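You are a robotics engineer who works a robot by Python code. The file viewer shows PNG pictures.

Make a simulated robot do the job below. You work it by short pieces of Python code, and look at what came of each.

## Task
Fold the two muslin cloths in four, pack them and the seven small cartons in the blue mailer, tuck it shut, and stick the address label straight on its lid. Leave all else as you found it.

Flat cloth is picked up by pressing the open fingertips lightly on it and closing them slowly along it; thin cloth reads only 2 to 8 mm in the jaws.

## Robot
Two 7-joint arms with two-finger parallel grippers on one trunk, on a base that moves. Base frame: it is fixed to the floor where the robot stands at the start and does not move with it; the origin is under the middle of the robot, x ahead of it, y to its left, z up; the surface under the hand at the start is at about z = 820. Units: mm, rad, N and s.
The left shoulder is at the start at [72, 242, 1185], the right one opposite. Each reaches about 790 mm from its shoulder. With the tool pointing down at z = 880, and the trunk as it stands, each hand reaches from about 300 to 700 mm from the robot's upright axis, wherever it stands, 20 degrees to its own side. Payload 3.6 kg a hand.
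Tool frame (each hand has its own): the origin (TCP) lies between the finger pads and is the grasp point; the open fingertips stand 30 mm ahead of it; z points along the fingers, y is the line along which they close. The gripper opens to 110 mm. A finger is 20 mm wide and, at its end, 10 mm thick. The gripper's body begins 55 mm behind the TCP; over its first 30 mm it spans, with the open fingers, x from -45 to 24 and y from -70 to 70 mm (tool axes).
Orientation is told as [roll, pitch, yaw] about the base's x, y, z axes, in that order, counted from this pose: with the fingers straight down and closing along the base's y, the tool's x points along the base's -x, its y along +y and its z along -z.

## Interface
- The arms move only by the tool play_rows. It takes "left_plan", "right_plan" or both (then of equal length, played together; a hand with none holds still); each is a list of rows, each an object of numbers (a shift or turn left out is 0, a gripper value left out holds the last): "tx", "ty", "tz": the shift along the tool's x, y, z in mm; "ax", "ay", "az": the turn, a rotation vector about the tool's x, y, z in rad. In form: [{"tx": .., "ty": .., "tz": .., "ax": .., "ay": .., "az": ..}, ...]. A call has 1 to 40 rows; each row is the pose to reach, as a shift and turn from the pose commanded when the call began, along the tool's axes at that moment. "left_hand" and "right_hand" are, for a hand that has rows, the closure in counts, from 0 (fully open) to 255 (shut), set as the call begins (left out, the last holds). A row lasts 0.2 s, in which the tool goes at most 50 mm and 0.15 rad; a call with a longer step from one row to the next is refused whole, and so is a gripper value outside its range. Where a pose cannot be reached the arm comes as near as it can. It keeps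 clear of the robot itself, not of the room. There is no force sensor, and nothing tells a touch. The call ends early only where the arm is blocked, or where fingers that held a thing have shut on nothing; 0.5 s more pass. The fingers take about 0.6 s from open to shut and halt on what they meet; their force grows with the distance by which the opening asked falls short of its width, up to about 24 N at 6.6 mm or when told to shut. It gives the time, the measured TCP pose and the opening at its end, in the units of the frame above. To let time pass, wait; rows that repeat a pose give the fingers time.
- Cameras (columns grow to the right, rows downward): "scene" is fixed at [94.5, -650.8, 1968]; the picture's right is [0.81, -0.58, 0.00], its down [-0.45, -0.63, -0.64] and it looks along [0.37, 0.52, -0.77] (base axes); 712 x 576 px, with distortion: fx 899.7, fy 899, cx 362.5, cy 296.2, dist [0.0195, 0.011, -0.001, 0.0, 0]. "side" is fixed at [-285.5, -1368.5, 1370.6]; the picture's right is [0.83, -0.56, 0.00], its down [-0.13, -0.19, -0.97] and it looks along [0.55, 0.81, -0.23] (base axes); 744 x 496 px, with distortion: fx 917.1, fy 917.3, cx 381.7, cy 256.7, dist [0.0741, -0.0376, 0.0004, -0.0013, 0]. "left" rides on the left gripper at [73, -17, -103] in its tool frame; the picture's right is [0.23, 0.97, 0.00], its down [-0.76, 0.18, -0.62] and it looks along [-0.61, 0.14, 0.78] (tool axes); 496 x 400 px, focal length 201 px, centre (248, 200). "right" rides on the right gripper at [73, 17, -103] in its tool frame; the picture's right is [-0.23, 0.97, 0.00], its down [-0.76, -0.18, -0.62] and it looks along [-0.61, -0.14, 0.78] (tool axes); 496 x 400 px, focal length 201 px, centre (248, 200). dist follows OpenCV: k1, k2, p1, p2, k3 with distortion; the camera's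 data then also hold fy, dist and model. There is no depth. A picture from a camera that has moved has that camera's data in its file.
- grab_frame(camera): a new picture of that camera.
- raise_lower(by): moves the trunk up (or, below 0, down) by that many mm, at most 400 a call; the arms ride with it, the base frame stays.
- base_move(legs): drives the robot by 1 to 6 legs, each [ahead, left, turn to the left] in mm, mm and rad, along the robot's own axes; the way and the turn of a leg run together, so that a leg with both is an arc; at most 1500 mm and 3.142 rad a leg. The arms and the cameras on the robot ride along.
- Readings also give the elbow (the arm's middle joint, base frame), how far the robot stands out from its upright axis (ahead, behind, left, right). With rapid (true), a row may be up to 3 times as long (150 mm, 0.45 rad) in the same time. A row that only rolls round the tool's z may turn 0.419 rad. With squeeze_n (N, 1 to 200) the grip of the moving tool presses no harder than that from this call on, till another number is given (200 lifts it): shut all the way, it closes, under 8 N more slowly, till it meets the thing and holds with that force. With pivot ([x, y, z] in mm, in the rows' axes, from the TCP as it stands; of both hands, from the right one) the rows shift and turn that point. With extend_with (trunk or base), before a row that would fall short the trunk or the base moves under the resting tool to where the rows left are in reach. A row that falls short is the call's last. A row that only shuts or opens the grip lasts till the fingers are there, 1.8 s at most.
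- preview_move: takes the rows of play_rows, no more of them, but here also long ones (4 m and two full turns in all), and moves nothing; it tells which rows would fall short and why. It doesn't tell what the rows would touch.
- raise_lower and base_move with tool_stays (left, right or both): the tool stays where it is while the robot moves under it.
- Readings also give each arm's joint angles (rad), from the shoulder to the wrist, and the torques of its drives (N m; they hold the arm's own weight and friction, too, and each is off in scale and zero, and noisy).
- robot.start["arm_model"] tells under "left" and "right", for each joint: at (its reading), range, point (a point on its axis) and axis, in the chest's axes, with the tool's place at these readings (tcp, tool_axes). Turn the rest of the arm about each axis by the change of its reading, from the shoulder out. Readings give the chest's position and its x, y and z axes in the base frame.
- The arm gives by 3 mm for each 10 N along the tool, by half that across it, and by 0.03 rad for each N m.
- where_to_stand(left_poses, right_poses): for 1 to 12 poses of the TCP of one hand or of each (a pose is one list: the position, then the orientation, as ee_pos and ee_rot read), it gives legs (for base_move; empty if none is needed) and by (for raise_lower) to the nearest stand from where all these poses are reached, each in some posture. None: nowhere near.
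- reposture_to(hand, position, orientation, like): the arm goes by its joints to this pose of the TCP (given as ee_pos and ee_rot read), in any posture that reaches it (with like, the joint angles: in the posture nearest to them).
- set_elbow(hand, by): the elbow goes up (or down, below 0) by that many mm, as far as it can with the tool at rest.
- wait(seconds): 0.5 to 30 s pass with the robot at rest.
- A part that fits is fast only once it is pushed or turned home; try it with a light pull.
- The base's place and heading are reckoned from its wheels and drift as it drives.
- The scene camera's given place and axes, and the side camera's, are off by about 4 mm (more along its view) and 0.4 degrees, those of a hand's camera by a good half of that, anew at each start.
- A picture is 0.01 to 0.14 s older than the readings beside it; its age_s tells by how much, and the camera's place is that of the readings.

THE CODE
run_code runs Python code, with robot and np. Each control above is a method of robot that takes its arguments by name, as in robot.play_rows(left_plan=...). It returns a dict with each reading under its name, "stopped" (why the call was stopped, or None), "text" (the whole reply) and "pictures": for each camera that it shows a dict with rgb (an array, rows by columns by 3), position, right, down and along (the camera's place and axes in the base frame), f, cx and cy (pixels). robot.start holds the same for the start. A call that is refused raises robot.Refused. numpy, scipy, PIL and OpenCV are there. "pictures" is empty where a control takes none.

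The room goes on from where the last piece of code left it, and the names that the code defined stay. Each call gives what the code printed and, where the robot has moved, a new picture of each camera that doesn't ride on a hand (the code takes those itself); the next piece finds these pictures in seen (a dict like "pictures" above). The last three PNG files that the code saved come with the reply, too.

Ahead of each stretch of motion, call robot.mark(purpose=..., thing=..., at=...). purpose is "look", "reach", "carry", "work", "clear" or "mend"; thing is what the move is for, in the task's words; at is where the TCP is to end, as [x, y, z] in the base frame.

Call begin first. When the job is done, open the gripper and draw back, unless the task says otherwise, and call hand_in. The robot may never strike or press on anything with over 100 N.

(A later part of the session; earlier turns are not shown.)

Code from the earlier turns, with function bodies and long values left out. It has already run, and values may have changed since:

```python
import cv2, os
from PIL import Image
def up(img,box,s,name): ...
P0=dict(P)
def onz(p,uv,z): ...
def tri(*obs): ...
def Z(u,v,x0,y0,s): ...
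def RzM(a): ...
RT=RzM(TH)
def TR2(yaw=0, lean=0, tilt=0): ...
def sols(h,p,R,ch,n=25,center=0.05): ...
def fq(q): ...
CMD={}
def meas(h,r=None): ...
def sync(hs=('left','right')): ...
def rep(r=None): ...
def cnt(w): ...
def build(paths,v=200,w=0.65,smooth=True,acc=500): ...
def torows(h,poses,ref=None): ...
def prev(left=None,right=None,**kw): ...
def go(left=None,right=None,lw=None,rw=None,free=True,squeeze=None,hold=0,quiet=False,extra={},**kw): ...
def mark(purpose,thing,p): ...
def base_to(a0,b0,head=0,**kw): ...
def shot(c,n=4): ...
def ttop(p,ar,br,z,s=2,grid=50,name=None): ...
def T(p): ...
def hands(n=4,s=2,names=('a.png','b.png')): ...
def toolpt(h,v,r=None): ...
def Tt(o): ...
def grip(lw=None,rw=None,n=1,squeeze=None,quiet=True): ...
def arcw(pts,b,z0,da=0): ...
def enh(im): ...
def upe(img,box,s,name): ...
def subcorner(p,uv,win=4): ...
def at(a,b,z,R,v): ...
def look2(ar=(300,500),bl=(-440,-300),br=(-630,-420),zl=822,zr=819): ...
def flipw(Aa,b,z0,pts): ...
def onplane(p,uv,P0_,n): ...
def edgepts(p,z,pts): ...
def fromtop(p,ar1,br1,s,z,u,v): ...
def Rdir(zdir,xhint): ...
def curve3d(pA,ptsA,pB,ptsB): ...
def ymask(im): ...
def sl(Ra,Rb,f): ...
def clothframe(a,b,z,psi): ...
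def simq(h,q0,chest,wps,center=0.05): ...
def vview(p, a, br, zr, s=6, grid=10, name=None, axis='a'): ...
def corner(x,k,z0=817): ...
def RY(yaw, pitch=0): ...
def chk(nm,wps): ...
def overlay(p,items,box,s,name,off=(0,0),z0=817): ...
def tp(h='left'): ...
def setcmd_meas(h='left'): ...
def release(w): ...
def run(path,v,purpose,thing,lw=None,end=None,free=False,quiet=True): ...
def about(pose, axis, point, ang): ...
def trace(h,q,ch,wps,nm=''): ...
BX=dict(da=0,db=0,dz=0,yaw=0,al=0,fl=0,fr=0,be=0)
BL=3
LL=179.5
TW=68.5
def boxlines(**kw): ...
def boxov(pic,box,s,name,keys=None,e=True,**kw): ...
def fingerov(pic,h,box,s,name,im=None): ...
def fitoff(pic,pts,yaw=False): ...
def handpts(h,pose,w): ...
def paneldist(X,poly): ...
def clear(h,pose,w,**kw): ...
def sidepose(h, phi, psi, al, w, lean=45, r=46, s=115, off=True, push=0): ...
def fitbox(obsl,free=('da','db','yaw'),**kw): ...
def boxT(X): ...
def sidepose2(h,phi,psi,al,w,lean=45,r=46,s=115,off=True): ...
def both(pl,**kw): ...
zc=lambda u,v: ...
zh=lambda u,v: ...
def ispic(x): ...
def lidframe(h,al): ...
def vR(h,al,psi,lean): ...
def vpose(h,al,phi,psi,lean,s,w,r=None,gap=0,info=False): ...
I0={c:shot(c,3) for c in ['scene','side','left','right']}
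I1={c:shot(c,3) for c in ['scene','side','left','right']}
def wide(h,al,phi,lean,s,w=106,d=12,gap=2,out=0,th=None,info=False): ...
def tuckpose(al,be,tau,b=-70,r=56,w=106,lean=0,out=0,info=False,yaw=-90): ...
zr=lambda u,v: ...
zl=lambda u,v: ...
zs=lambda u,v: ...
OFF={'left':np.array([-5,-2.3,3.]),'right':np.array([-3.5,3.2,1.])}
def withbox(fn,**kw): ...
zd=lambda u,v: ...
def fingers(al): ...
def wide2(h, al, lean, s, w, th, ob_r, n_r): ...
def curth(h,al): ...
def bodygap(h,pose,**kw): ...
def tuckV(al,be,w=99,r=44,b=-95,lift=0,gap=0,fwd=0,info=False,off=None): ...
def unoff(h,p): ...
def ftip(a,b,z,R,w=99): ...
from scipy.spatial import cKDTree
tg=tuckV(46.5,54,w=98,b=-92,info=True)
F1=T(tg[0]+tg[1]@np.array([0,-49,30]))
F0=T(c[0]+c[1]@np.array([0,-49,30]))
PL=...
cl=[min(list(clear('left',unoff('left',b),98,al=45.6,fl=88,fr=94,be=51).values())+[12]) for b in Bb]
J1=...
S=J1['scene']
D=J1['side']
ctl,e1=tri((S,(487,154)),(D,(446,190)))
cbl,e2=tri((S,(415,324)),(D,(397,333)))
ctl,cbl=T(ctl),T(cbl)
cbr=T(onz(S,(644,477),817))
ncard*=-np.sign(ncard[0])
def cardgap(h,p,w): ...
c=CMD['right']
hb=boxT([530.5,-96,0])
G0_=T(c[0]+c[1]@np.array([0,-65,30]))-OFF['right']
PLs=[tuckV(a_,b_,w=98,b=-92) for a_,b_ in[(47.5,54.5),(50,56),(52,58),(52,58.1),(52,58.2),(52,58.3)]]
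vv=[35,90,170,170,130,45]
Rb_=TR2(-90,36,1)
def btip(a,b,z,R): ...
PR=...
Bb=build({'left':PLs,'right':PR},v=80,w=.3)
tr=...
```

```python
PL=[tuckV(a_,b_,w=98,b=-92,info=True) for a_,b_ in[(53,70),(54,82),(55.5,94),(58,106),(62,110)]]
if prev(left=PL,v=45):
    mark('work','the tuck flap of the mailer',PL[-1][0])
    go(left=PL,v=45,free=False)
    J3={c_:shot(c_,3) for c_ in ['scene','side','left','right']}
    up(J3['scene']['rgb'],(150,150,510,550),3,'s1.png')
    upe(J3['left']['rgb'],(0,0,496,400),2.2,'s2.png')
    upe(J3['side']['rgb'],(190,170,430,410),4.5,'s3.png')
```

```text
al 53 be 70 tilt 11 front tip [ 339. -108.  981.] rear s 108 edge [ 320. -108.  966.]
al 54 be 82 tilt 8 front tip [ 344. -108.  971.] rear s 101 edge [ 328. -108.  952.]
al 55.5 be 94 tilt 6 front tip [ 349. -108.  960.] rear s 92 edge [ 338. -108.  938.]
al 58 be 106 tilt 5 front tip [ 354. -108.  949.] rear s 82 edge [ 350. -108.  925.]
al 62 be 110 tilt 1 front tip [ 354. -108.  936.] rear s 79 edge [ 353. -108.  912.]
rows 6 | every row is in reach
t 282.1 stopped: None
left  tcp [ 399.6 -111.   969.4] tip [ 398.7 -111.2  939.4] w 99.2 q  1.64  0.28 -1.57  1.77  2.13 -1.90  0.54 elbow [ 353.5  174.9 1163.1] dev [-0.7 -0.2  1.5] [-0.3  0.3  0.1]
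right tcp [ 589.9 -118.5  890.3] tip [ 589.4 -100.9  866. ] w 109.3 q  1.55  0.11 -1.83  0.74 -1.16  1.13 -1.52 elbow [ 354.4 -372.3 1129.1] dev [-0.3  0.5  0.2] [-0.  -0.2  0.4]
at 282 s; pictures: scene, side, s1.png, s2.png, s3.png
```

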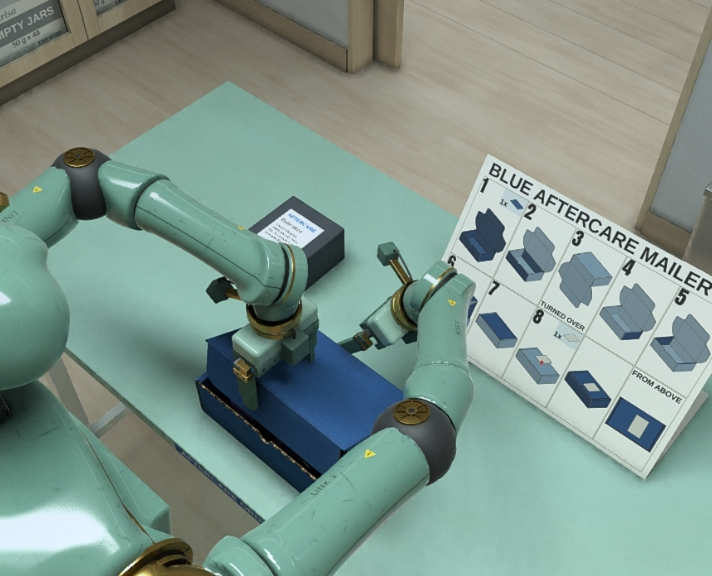

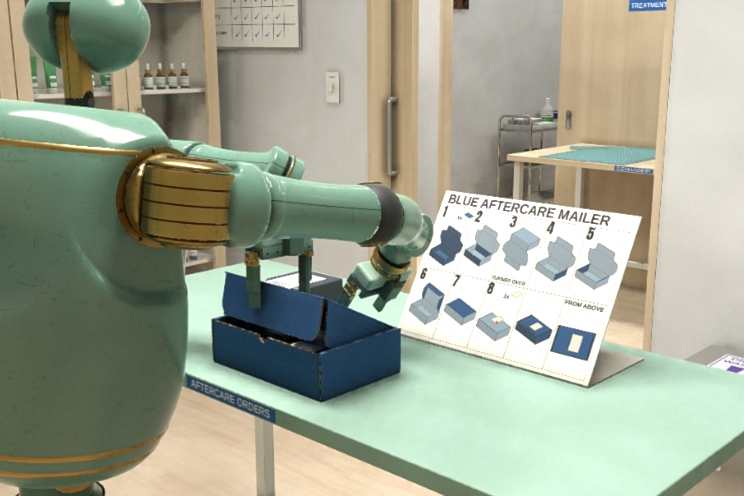

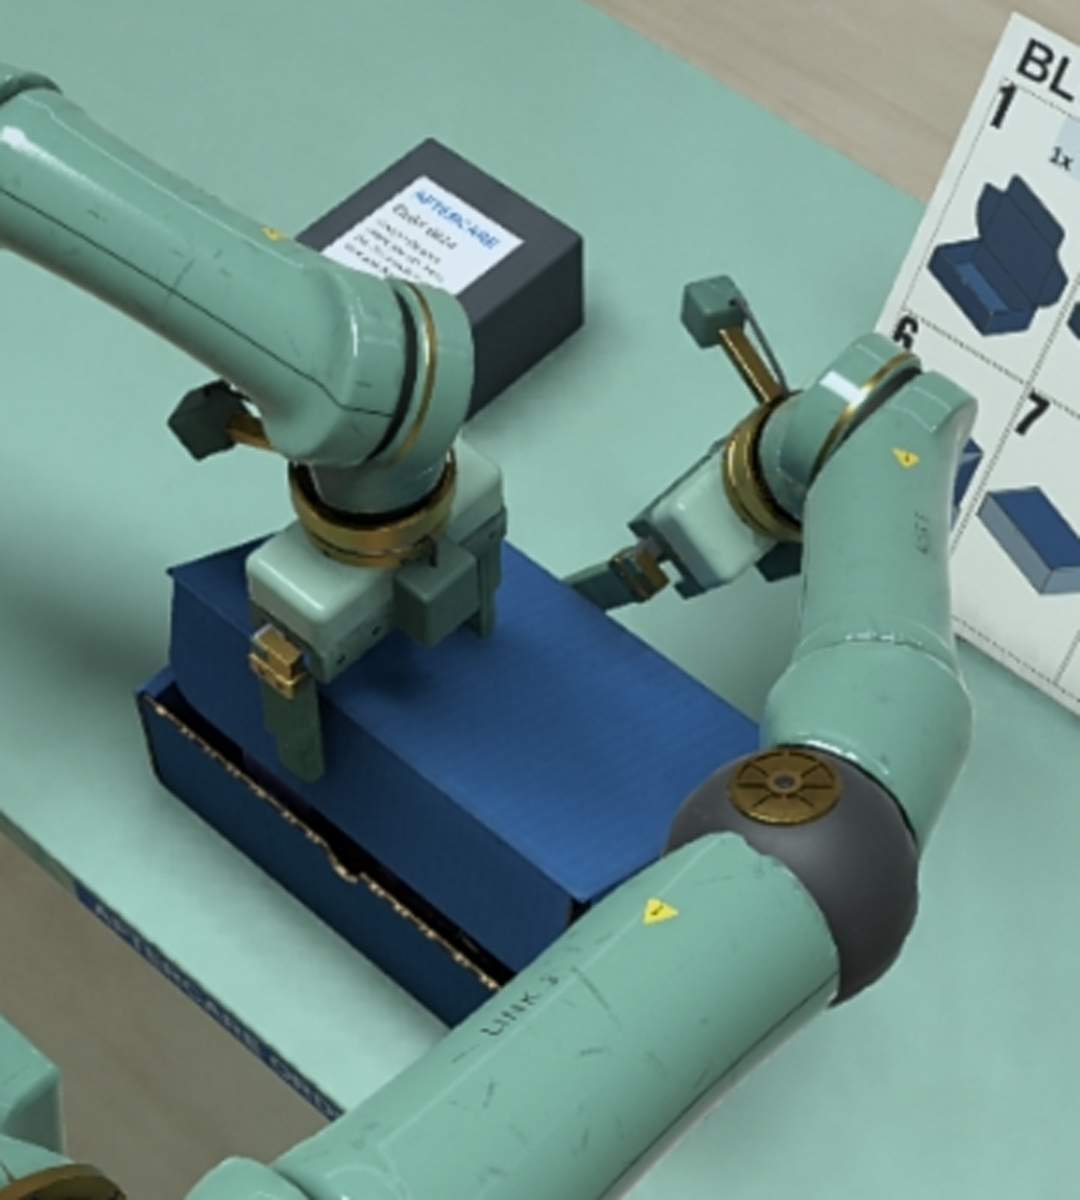

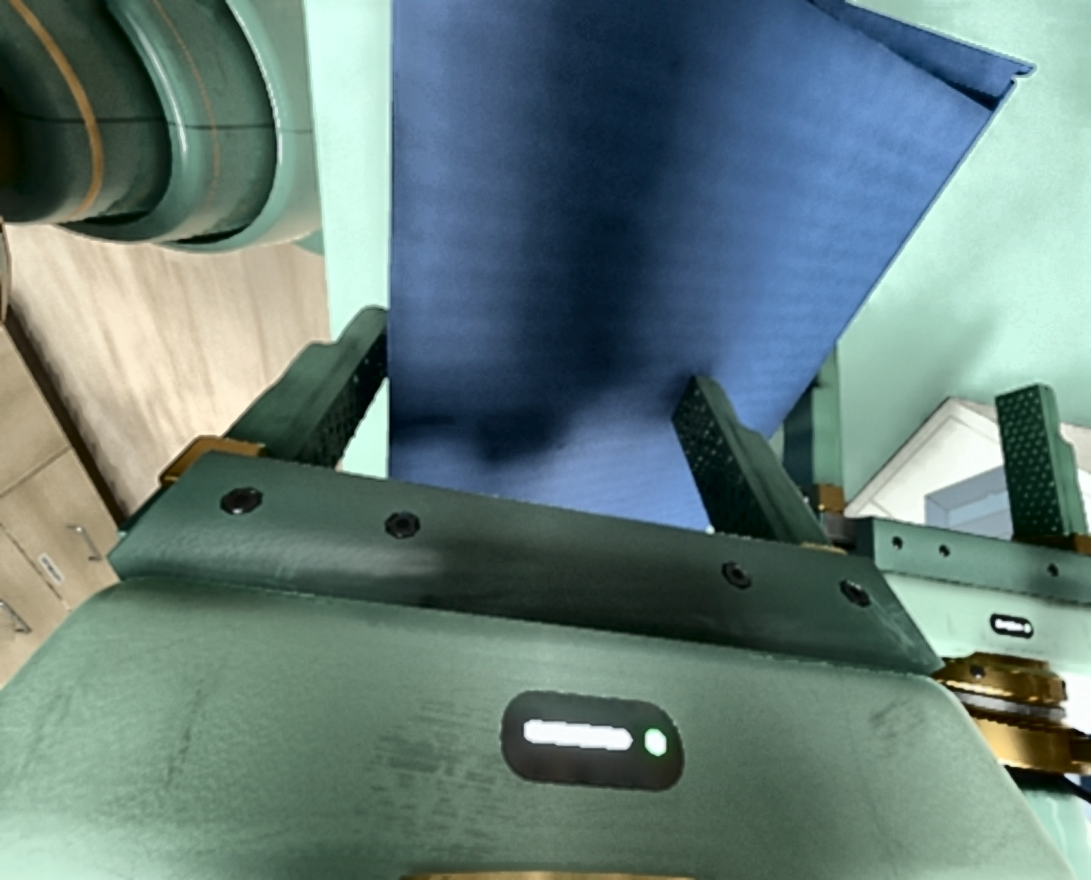

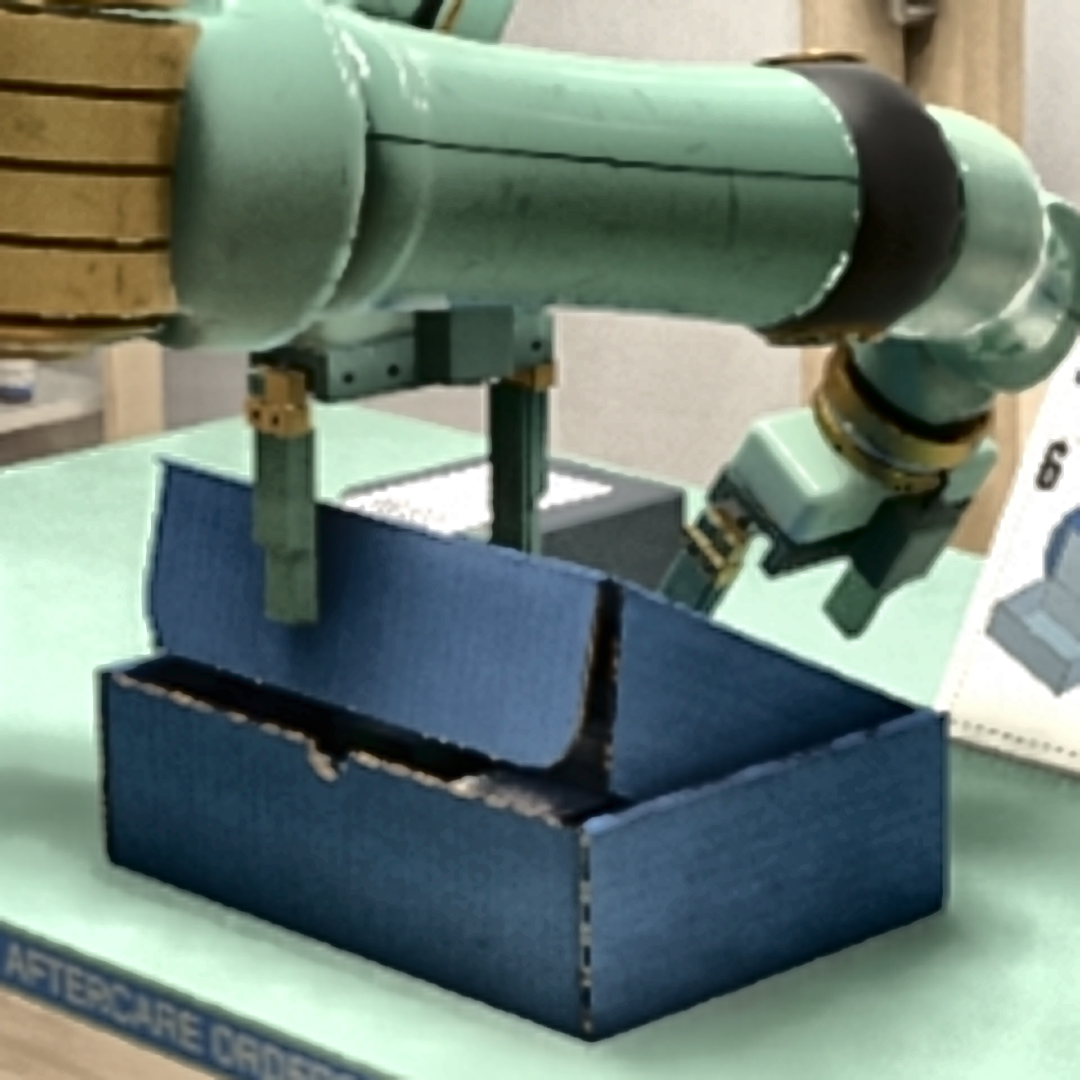

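```python
S=J3['scene'];D=J3['side']
o=[(S,'rim',0,zs(135,694)),(S,'foot',0,zs(157,781)),(D,'foot',3,zd(591,1043)),(D,'foot',2,zd(946,906)),(D,'foot',0,zd(109,860)),(D,'rim',0,zd(96,672)),(D,'rim',2,zd(948,712)),(D,'rim',3,zd(586,827))]
f=fitbox(o); BX.update(f)
f2=fitbox([(S,'lid',1,zs(168,570)),(D,'lid',1,zd(162,459)),(D,'tuck',1,zd(148,600)),(D,'tuck',6,zd(578,725)),(D,'tuck',4,zd(530,768))],free=('al','be'),al=62,be=108,fl=89,fr=89)
boxov(S,(160,300,400,520),4.5,'s1.png',fl=89,fr=89,**f2)
boxov(D,(200,250,420,410),5,'s2.png',fl=89,fr=89,**f2)
a_,b_=np.radians([f2['al'],f2['be']]); print('edge inside wall by',181-1.5-LL*np.sin(a_)-TW*np.sin(a_+b_),'height over rim',LL*np.cos(a_)+TW*np.cos(a_+b_)-.5)
```

```text
{'da': np.float64(-4.8), 'db': np.float64(-16.3), 'yaw': np.float64(-0.2)} res 1.14
{'al': np.float64(63.4), 'be': np.float64(103.2)} res 1.82
edge inside wall by 3.0845970199486636 height over rim 13.35749679552356
at 282 s; pictures: s1.png, s2.png
```

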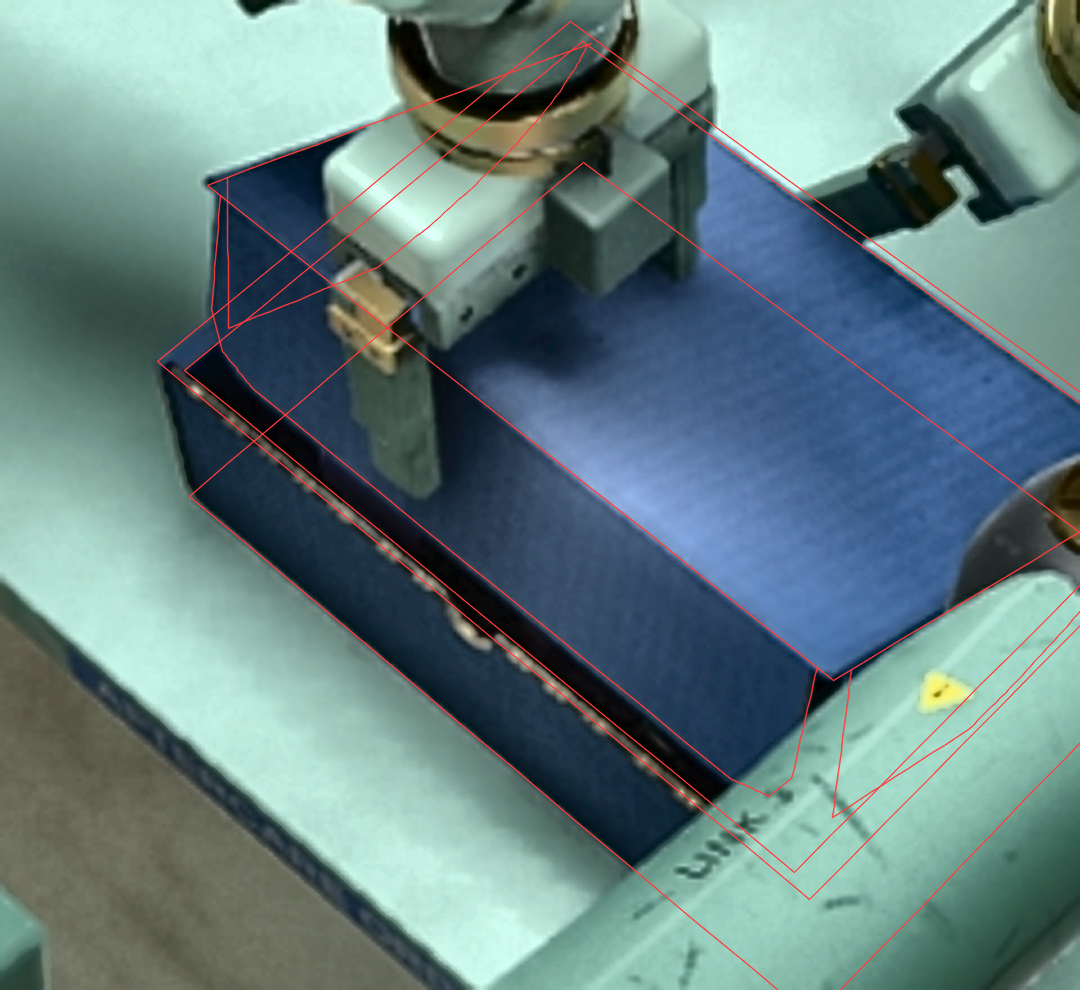

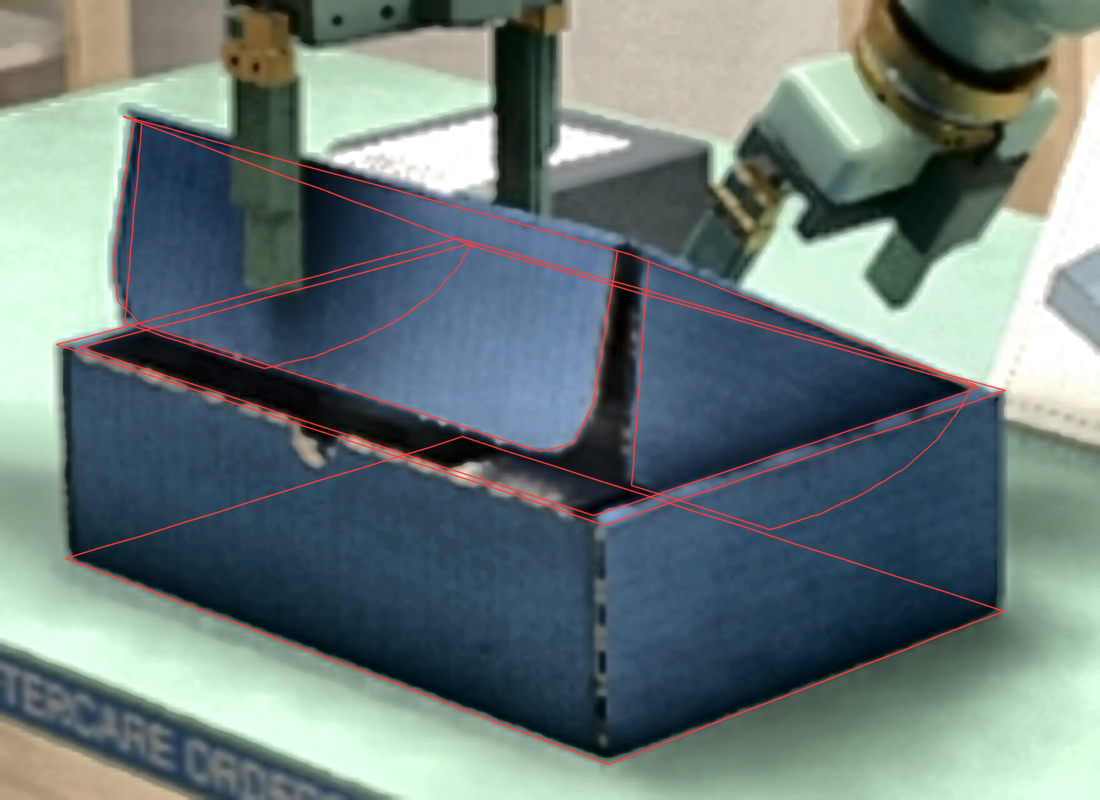

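```python
PL=[tuckV(a_,b_,w=98,b=-92,info=True) for a_,b_ in[(63.5,110),(68,110.5),(73,108)]]
if prev(left=PL,v=35):
    mark('work','the tuck flap of the mailer',PL[-1][0])
    go(left=PL,v=35,free=False)
    J4={c_:shot(c_,3) for c_ in ['scene','side','left','right']}
    upe(J4['scene']['rgb'],(160,300,400,520),4.5,'s1.png')
    upe(J4['side']['rgb'],(200,250,420,410),5,'s3.png')
```

```text
al 63.5 be 110 tilt -0 front tip [ 357. -108.  932.] rear s 79 edge [ 356. -108.  908.]
al 68 be 110.5 tilt -5 front tip [ 355. -108.  919.] rear s 78 edge [ 356. -108.  894.]
al 73 be 108 tilt -10 front tip [ 351. -108.  904.] rear s 80 edge [ 354. -108.  879.]
rows 5 | every row is in reach
t 283.4 stopped: None
left  tcp [ 391.  -111.1  945.7] tip [ 396.1 -111.2  916.1] w 99.2 q  1.60  0.29 -1.63  1.93  1.85 -1.86  0.68 elbow [ 352.2  178.2 1150.9] dev [-0.  -0.4  1.2] [-0.2  0.2  0.2]
right tcp [ 589.8 -118.5  890.3] tip [ 589.2 -100.9  866. ] w 109.1 q  1.55  0.11 -1.83  0.74 -1.16  1.13 -1.52 elbow [ 354.4 -372.3 1129.1] dev [-0.4  0.5  0.2] [-0.  -0.1  0.5]
at 283 s; pictures: scene, side, s1.png, s3.png
```

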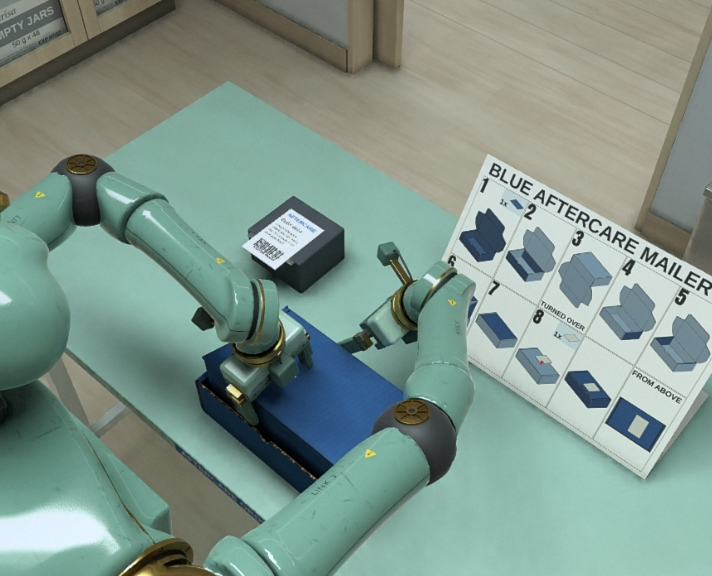

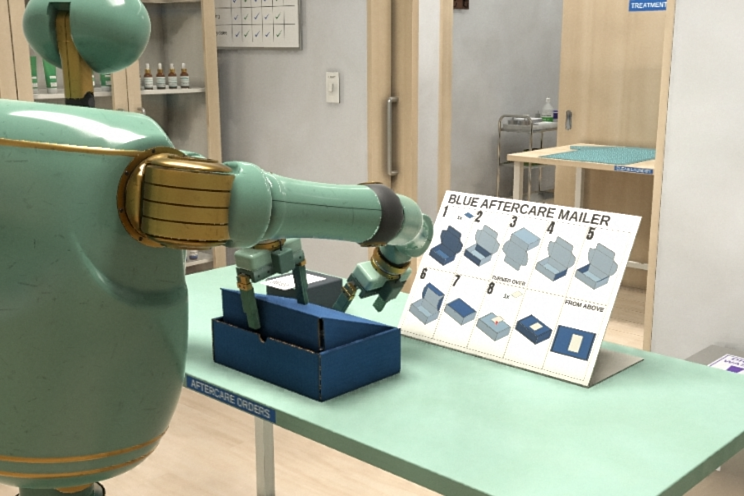

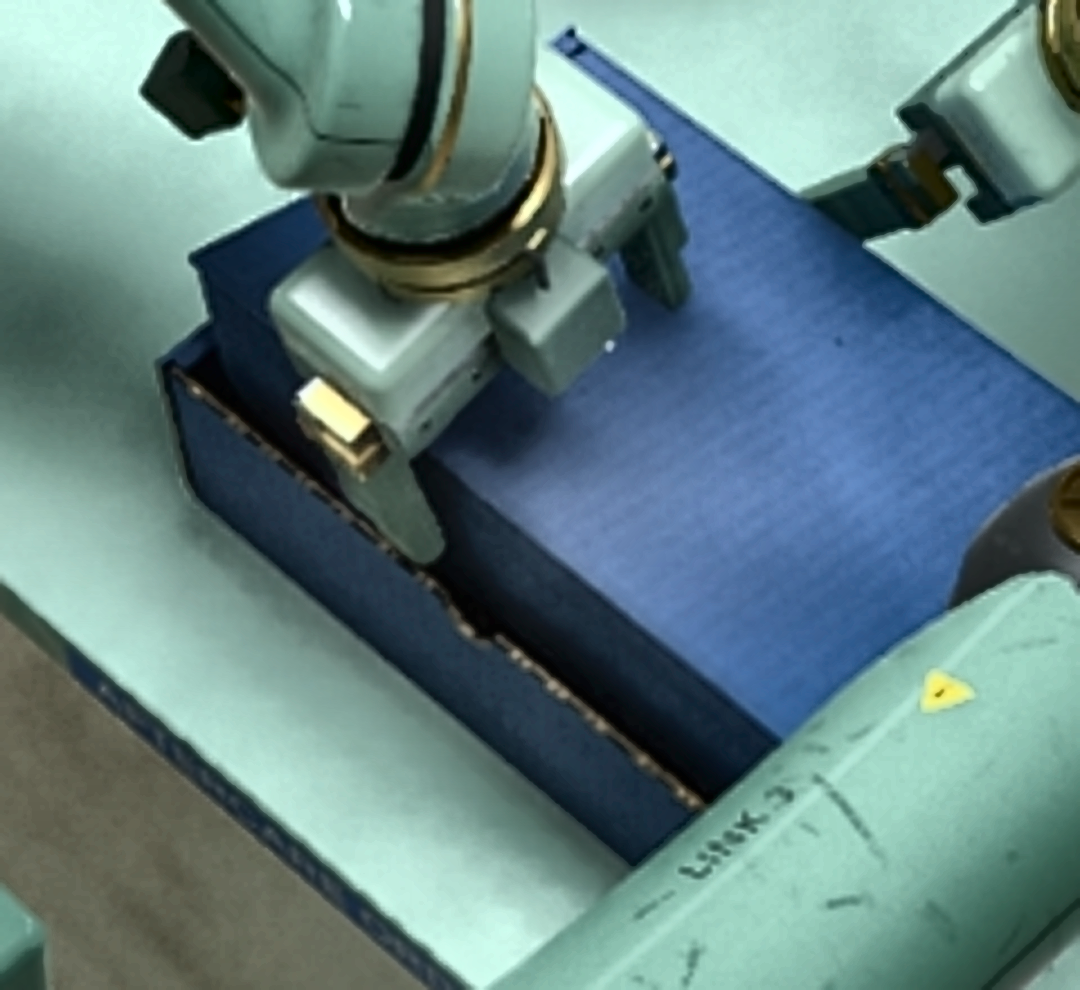

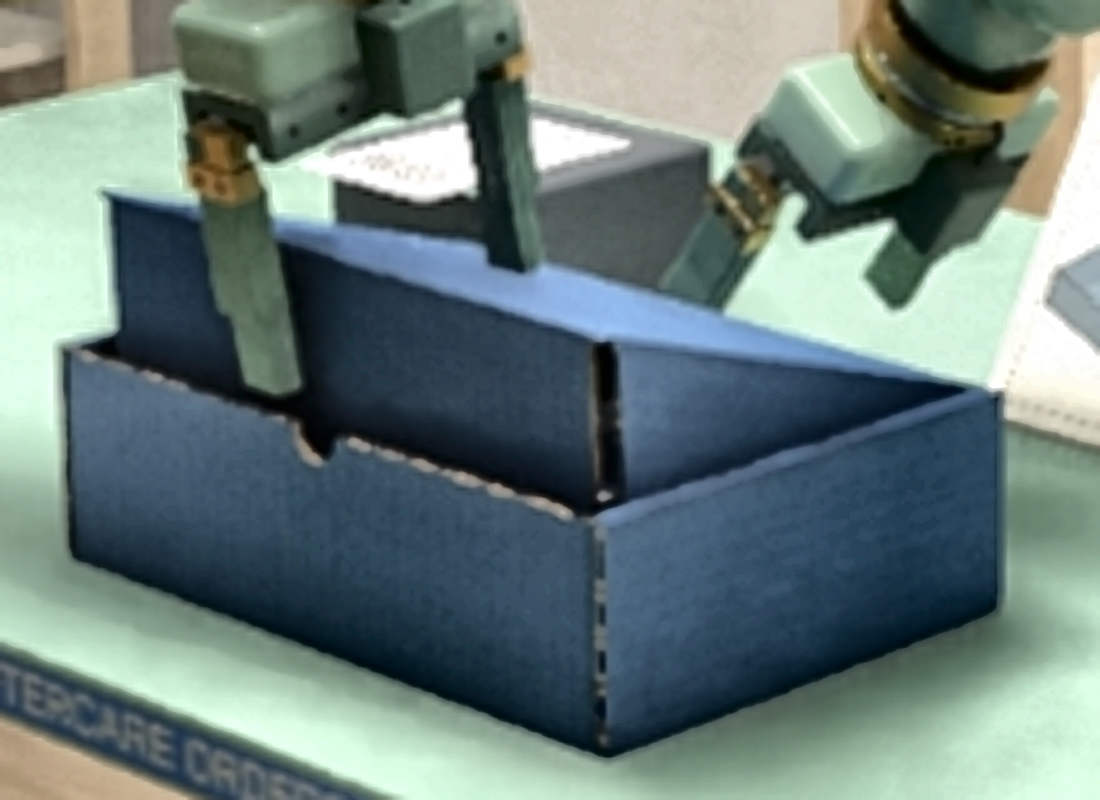

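```python
def presspose(al,s,tilt,gap=0,b=-92,w=110):
    O,u,n,ob,sg=lidframe('left',al); R=RT@RzM(np.radians(BX['yaw']))@RT.T@TR2(-90,0,tilt)
    return at(*(O+u*s+ob*(b-BL)-n*(2+gap)+OFF['left']),R,(0,w/2+2,30))
PL=[presspose(73,92,-9,gap=3.5),presspose(73.5,114,-7,gap=3),presspose(78,120,-5),presspose(85,120,-2),presspose(91,120,0)]
for p in PL: print(np.round(T(p[0]+p[1]@np.array([0,-55,30]))-OFF['left']),np.round(T(p[0]+p[1]@np.array([0,55,30]))-OFF['left']))
vv=[60,70,50,45,30]
if prev(left=PL,v=vv):
    mark('work','the lid of the mailer, pressed home',PL[-1][0])
    go(left=PL,v=vv,lw=110,free=False)
    J5={c_:shot(c_,3) for c_ in ['scene','side','left','right']}
    upe(J5['scene']['rgb'],(160,300,400,520),4.5,'s1.png')
    upe(J5['left']['rgb'],(0,0,496,400),2.2,'s2.png')
    upe(J5['side']['rgb'],(200,250,420,410),5,'s3.png')
```

```text
[ 327. -108.  910.] [ 436. -108.  927.]
[ 305. -108.  919.] [ 415. -108.  932.]
[ 296. -108.  913.] [ 405. -108.  922.]
[ 293. -108.  904.] [ 403. -108.  908.]
[ 292. -108.  895.] [ 402. -108.  895.]
rows 8 | every row is in reach
t 285.5 stopped: None
left  tcp [ 344.  -110.6  928.8] tip [ 344.2 -110.6  898.8] w 110.0 q  1.56  0.29 -1.64  1.98  1.96 -1.84  0.70 elbow [ 350.   177.7 1137.9] dev [ 0.2 -0.1  0.9] [-0.  -0.4 -0.1]
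right tcp [ 589.9 -118.4  890.1] tip [ 589.4 -100.8  865.8] w 109.8 q  1.55  0.11 -1.83  0.74 -1.16  1.13 -1.52 elbow [ 354.4 -372.3 1129.1] dev [-0.3  0.6 -0. ] [-0.  -0.2  0.3]
at 285 s; pictures: scene, side, s1.png, s2.png, s3.png
```

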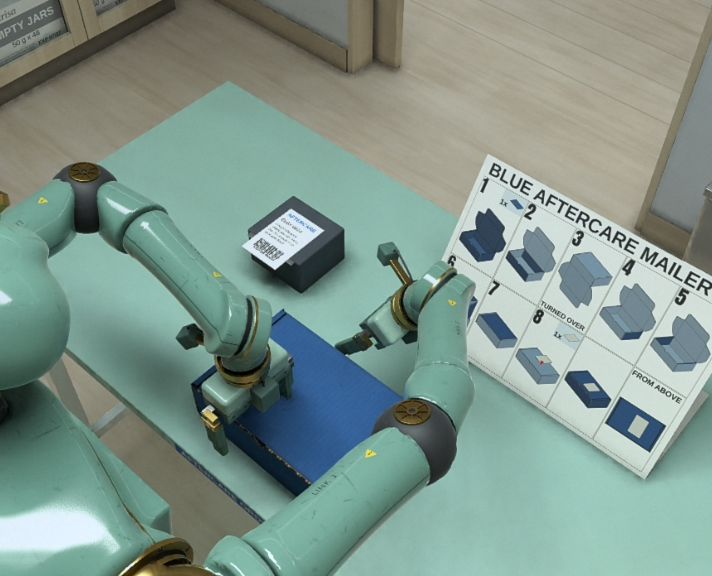

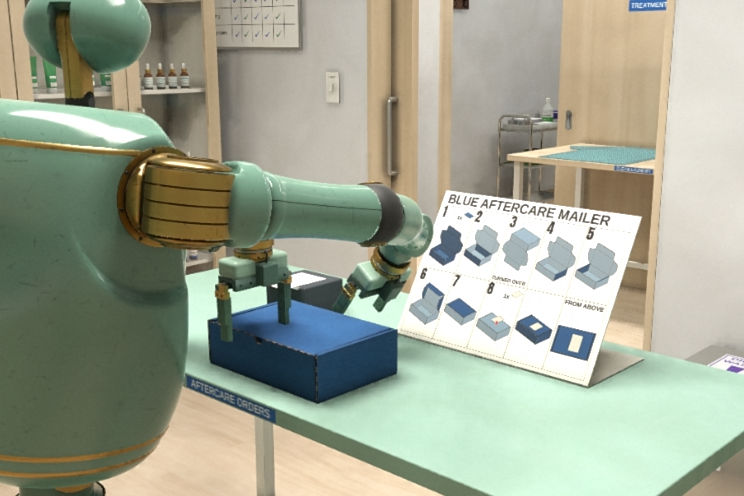

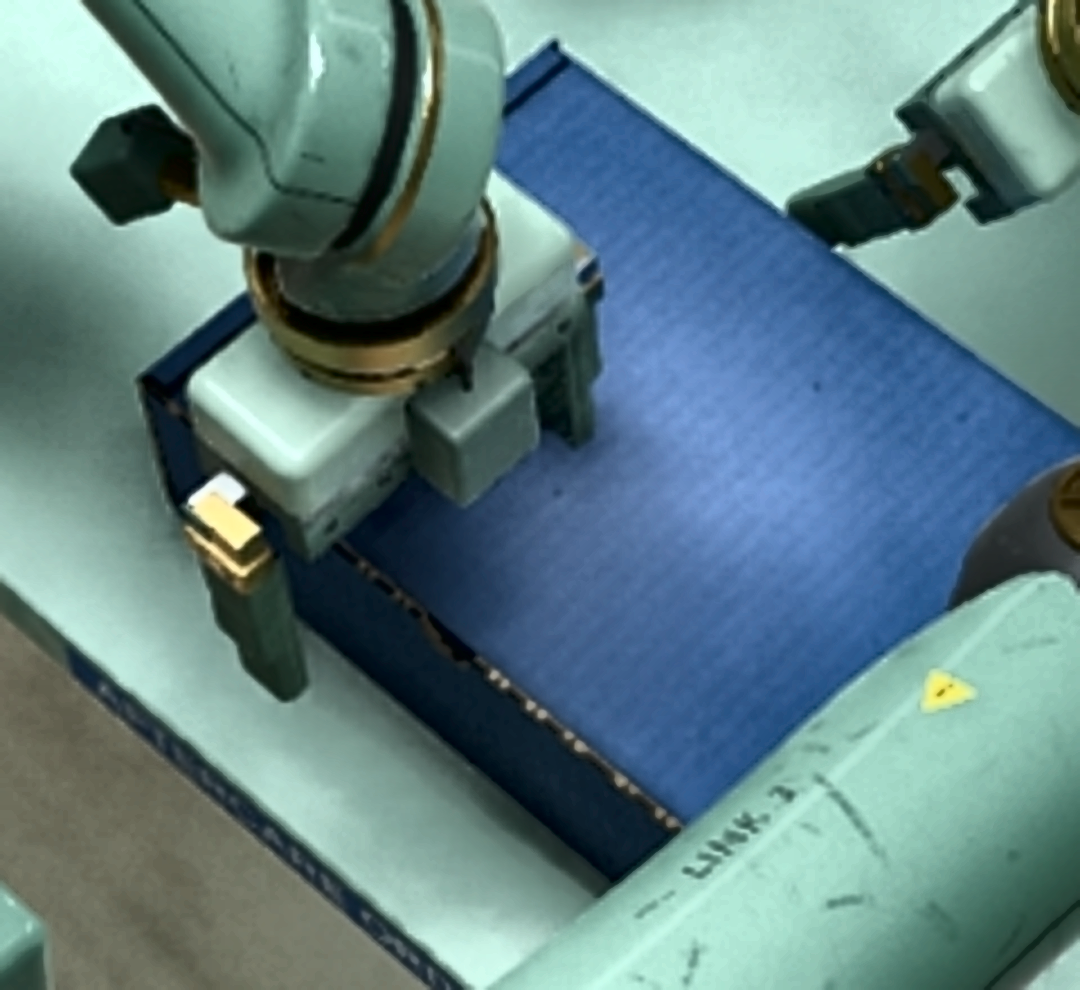

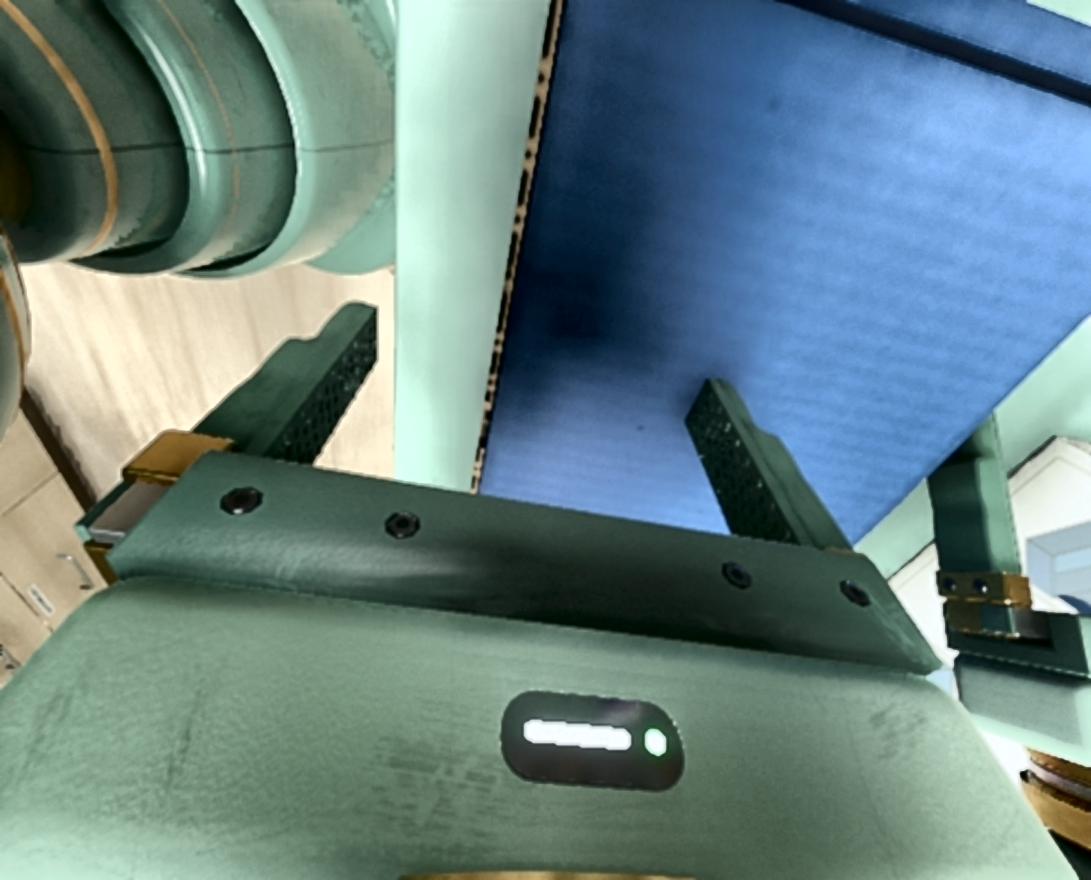

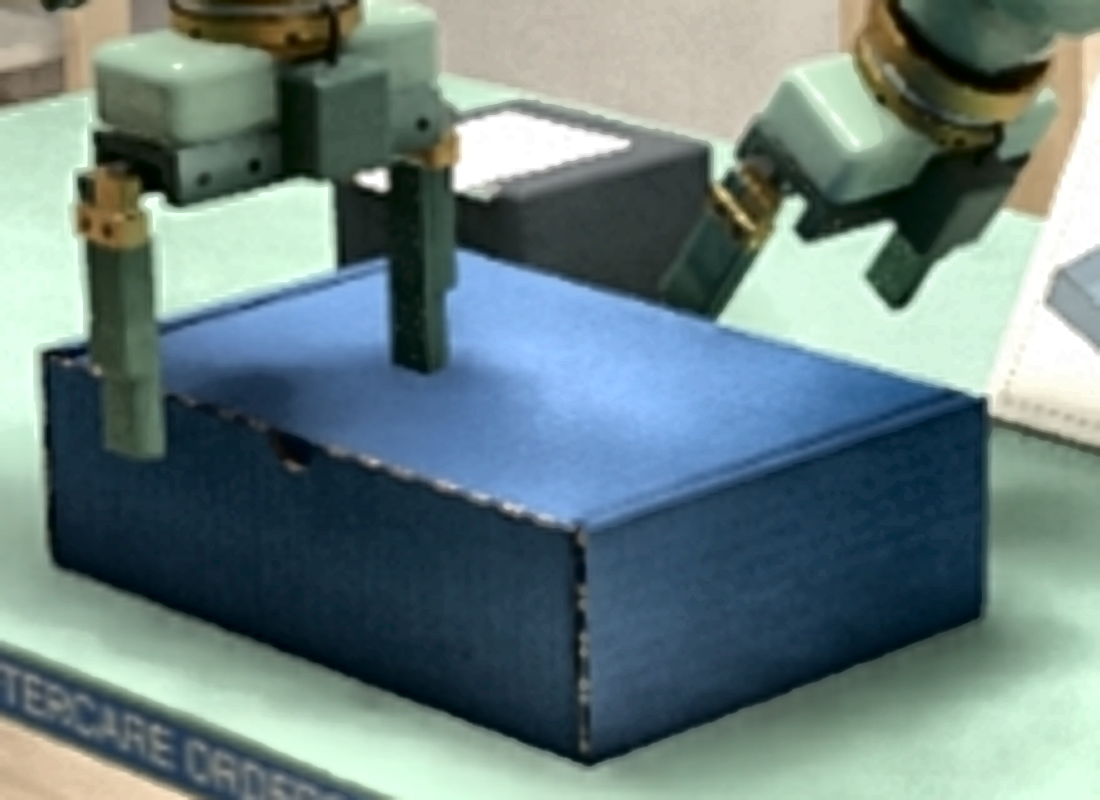

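```python
Ss=np.mean([globals()[k]['scene']['rgb'].astype(float) for k in['J4','J5','J0','I7','I1']],0).astype(np.uint8)
a=cv2.resize(Ss[185:300,232:357],None,fx=7,fy=7,interpolation=cv2.INTER_CUBIC)
b=cv2.resize(Ss[355:455,555:680],None,fx=7,fy=7,interpolation=cv2.INTER_CUBIC)
Image.fromarray(np.vstack([a,b])).save('s1.png')
a=enh(cv2.resize(I0['left']['rgb'][0:70,316:496],None,fx=6,fy=6,interpolation=cv2.INTER_CUBIC))
b=enh(cv2.resize(I1['right']['rgb'][0:110,290:470],None,fx=6,fy=6,interpolation=cv2.INTER_CUBIC))
Image.fromarray(np.vstack([a,b])).save('s2.png')
a=cv2.resize(J4['side']['rgb'][260:320,245:355],None,fx=9,fy=9,interpolation=cv2.INTER_CUBIC)
b=cv2.resize(P0['side']['rgb'][260:320,245:355],None,fx=9,fy=9,interpolation=cv2.INTER_CUBIC)
Image.fromarray(np.vstack([a,b])).save('s3.png')
```

```text
at 285 s; pictures: s1.png, s2.png, s3.png
```

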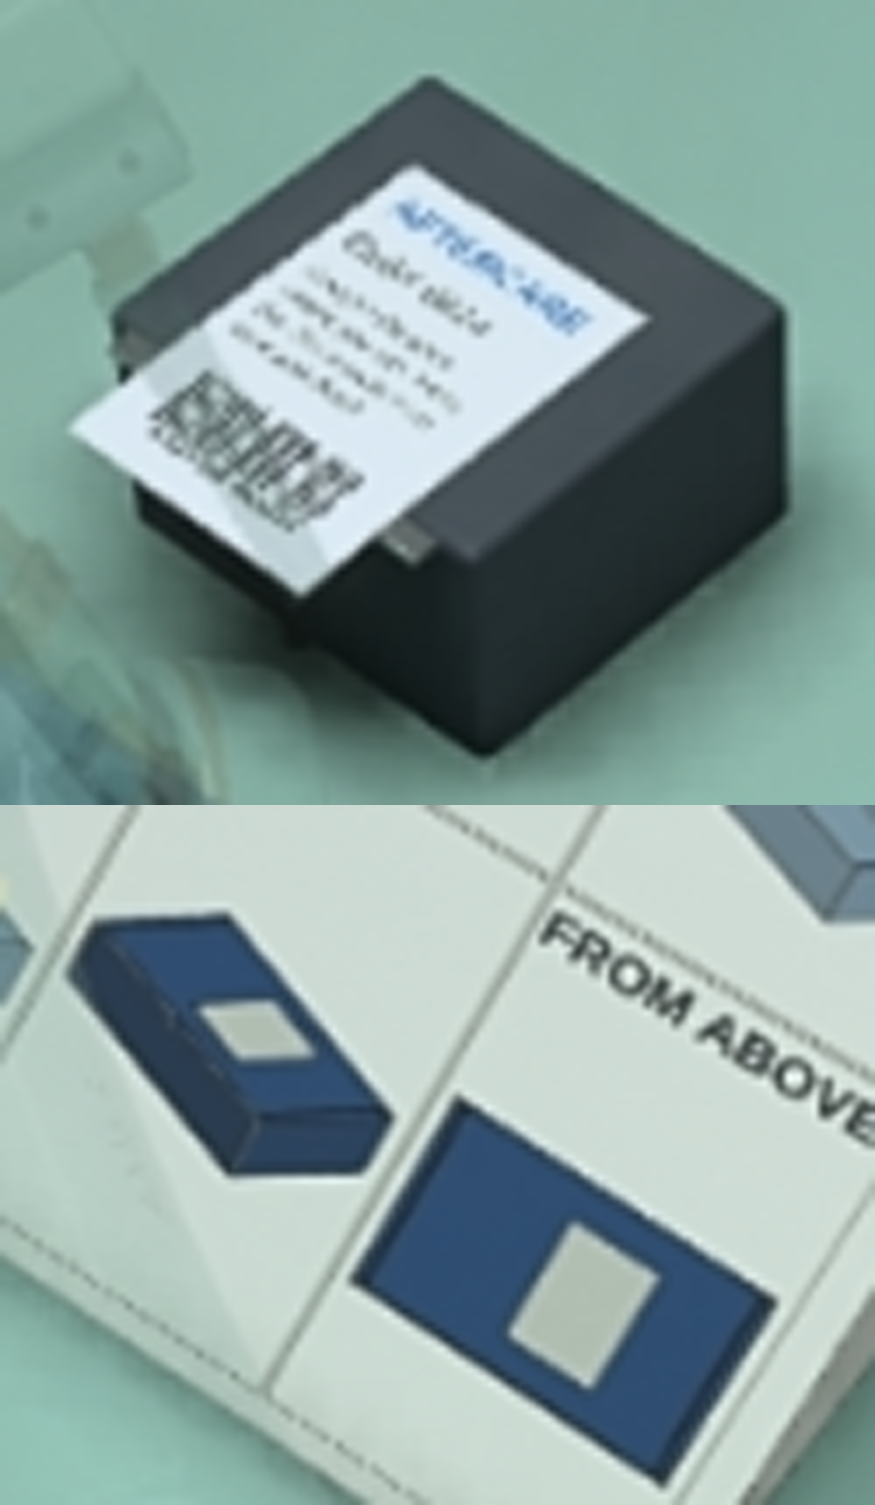

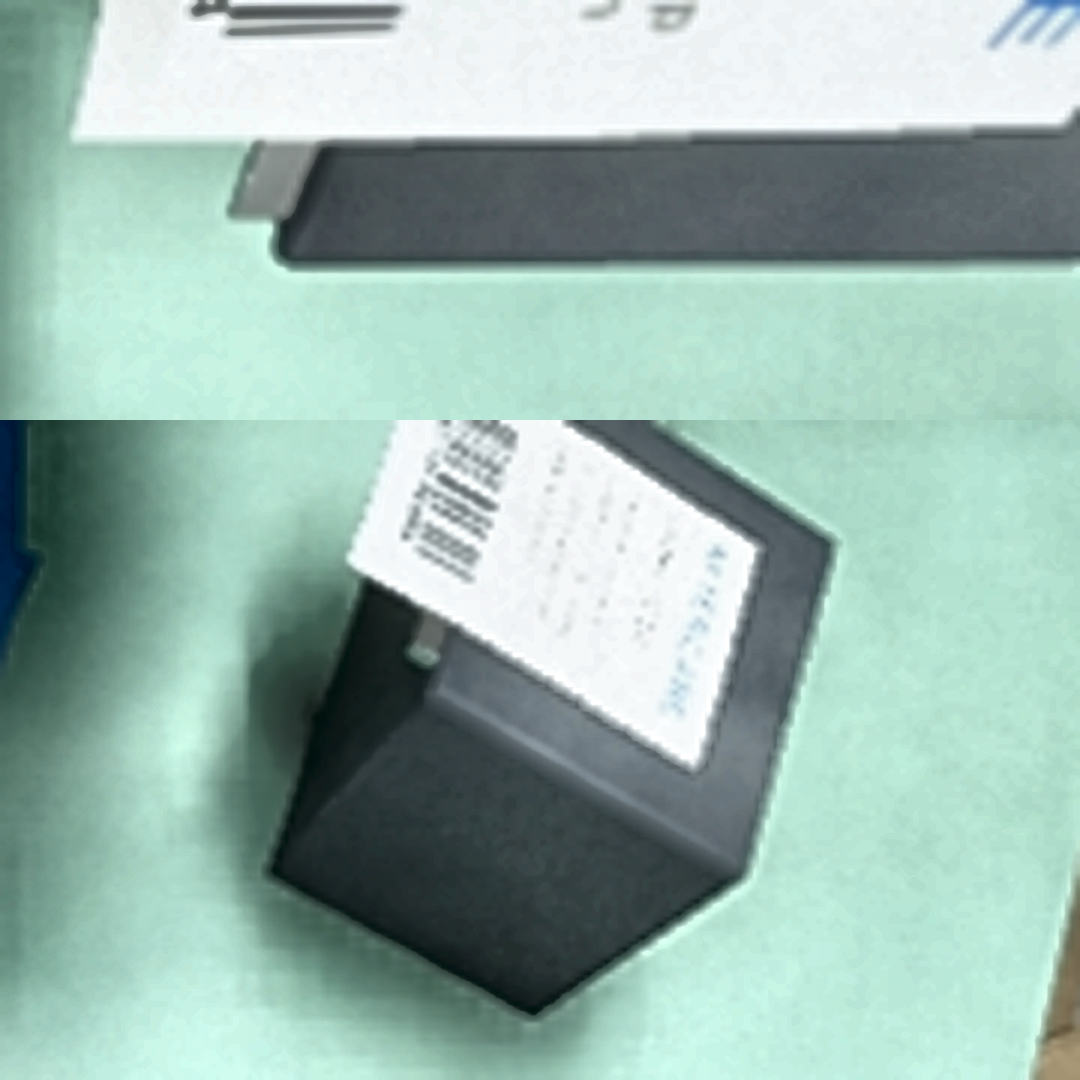

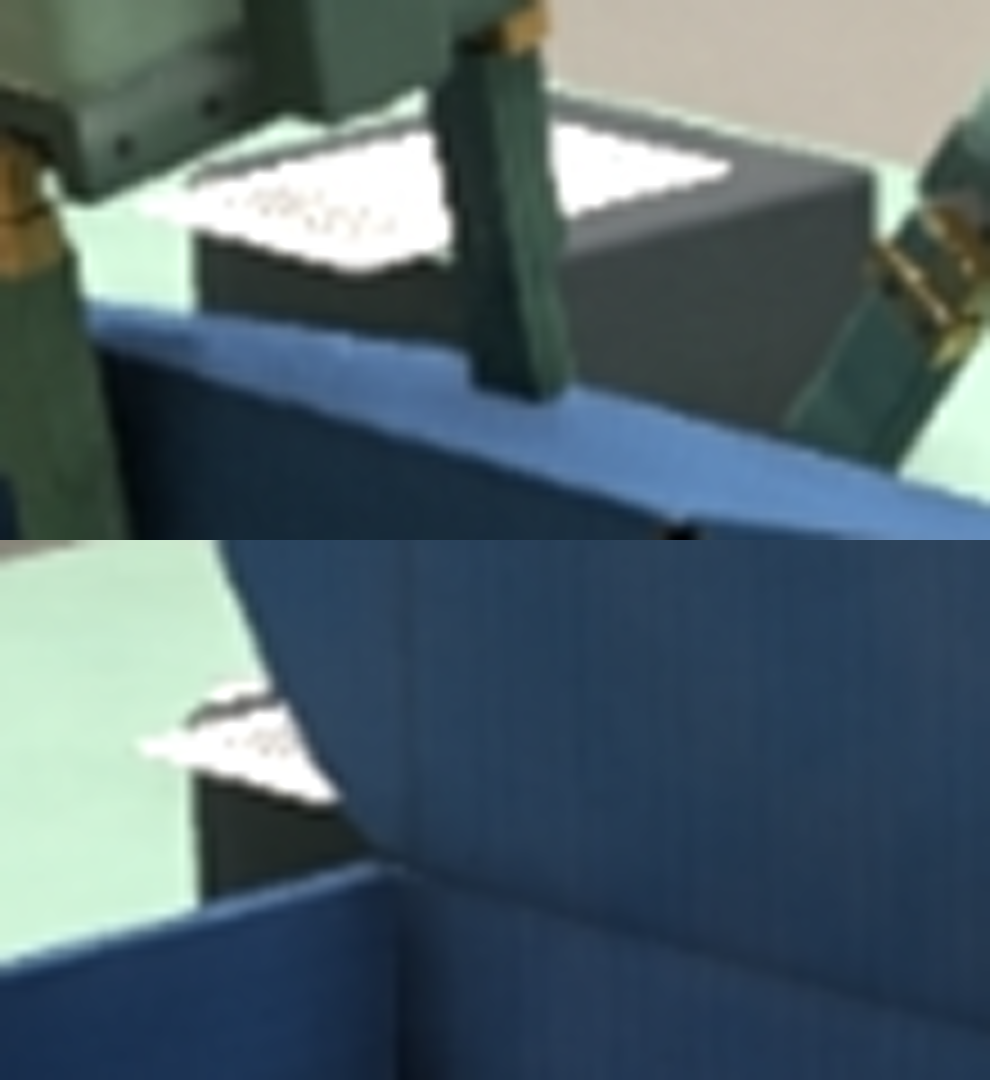

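```python
src=np.float32([(459,1096),(779,1302),(665,1487),(349,1282)]); dst=np.float32([(93,139.75),(93,-139.75),(-93,-139.75),(-93,139.75)])
Hh=cv2.getPerspectiveTransform(src,dst); q=cv2.perspectiveTransform(np.float32([[(575,1221),(660,1275),(593,1390),(508,1335)]]),Hh)[0]; print(np.round(q,1),q.mean(0))
S=J5['scene']; D=J5['side']; z7=lambda u,v:Z(u,v,232,185,7)
LC=[z7(415,164),z7(653,319),z7(302,597),z7(67,431)]
for z in(889,892): print(z,[np.round(T(onz(S,p,z))[:2],1) for p in LC])
z9=lambda u,v:Z(u,v,245,260,9)
for p,d_ in[(LC[3],z9(133,206)),(LC[2],z9(355,274)),(LC[1],z9(737,167))]:
    X,e=tri((S,p),(J4['side'],d_)); print(np.round(T(X),1),e)
print('bar',np.round(T(onz(S,z7(412,563),888)),1),np.round(T(onz(S,z7(112,348),888)),1))
zs5=lambda u,v:Z(u,v,160,300,4.5); zd5=lambda u,v:Z(u,v,200,250,5)
o=[(S,'rim',0,zs5(137,378)),(S,'foot',0,zs5(170,510)),(S,'rim',1,zs5(556,40)),(D,'foot',3,zd5(590,768)),(D,'foot',2,zd5(985,614)),(D,'foot',0,zd5(53,563)),(D,'rim',0,zd5(41,350)),(D,'rim',2,zd5(988,398)),(D,'rim',3,zd5(583,530))]
f=fitbox(o); BX.update(f); print(np.round(boxlines()['rim'][:4],1))
```

```text
[[ 57.   18.9]
 [ 57.5 -55.1]
 [-56.5 -57. ]
 [-56.5  17.9]] [  0.4 -18.8]
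889 [array([684.6, 142.1]), array([684.9,  64.6]), array([568.3,  64.9]), array([568.5, 141.4])]
892 [array([682.5, 139.9]), array([682.8,  62.6]), array([566.6,  62.9]), array([566.7, 139.2])]
[566.8 139.7 891.5] [0.3 0.3]
[567.8  65.1 889.2] [0.5 0.5]
[682.4  63.1 891.9] [0.7 0.7]
bar [592.8  54.2 888. ] [594.4 153.4 888. ]
{'da': np.float64(-13.0), 'db': np.float64(-16.7), 'yaw': np.float64(-0.4)} res 1.07
[[ 332.5   -1.6  896. ]
 [ 518.5   -2.9  896. ]
 [ 516.6 -282.4  896. ]
 [ 330.6 -281.1  896. ]]
at 285 s; pictures: none, as the robot has not moved
```

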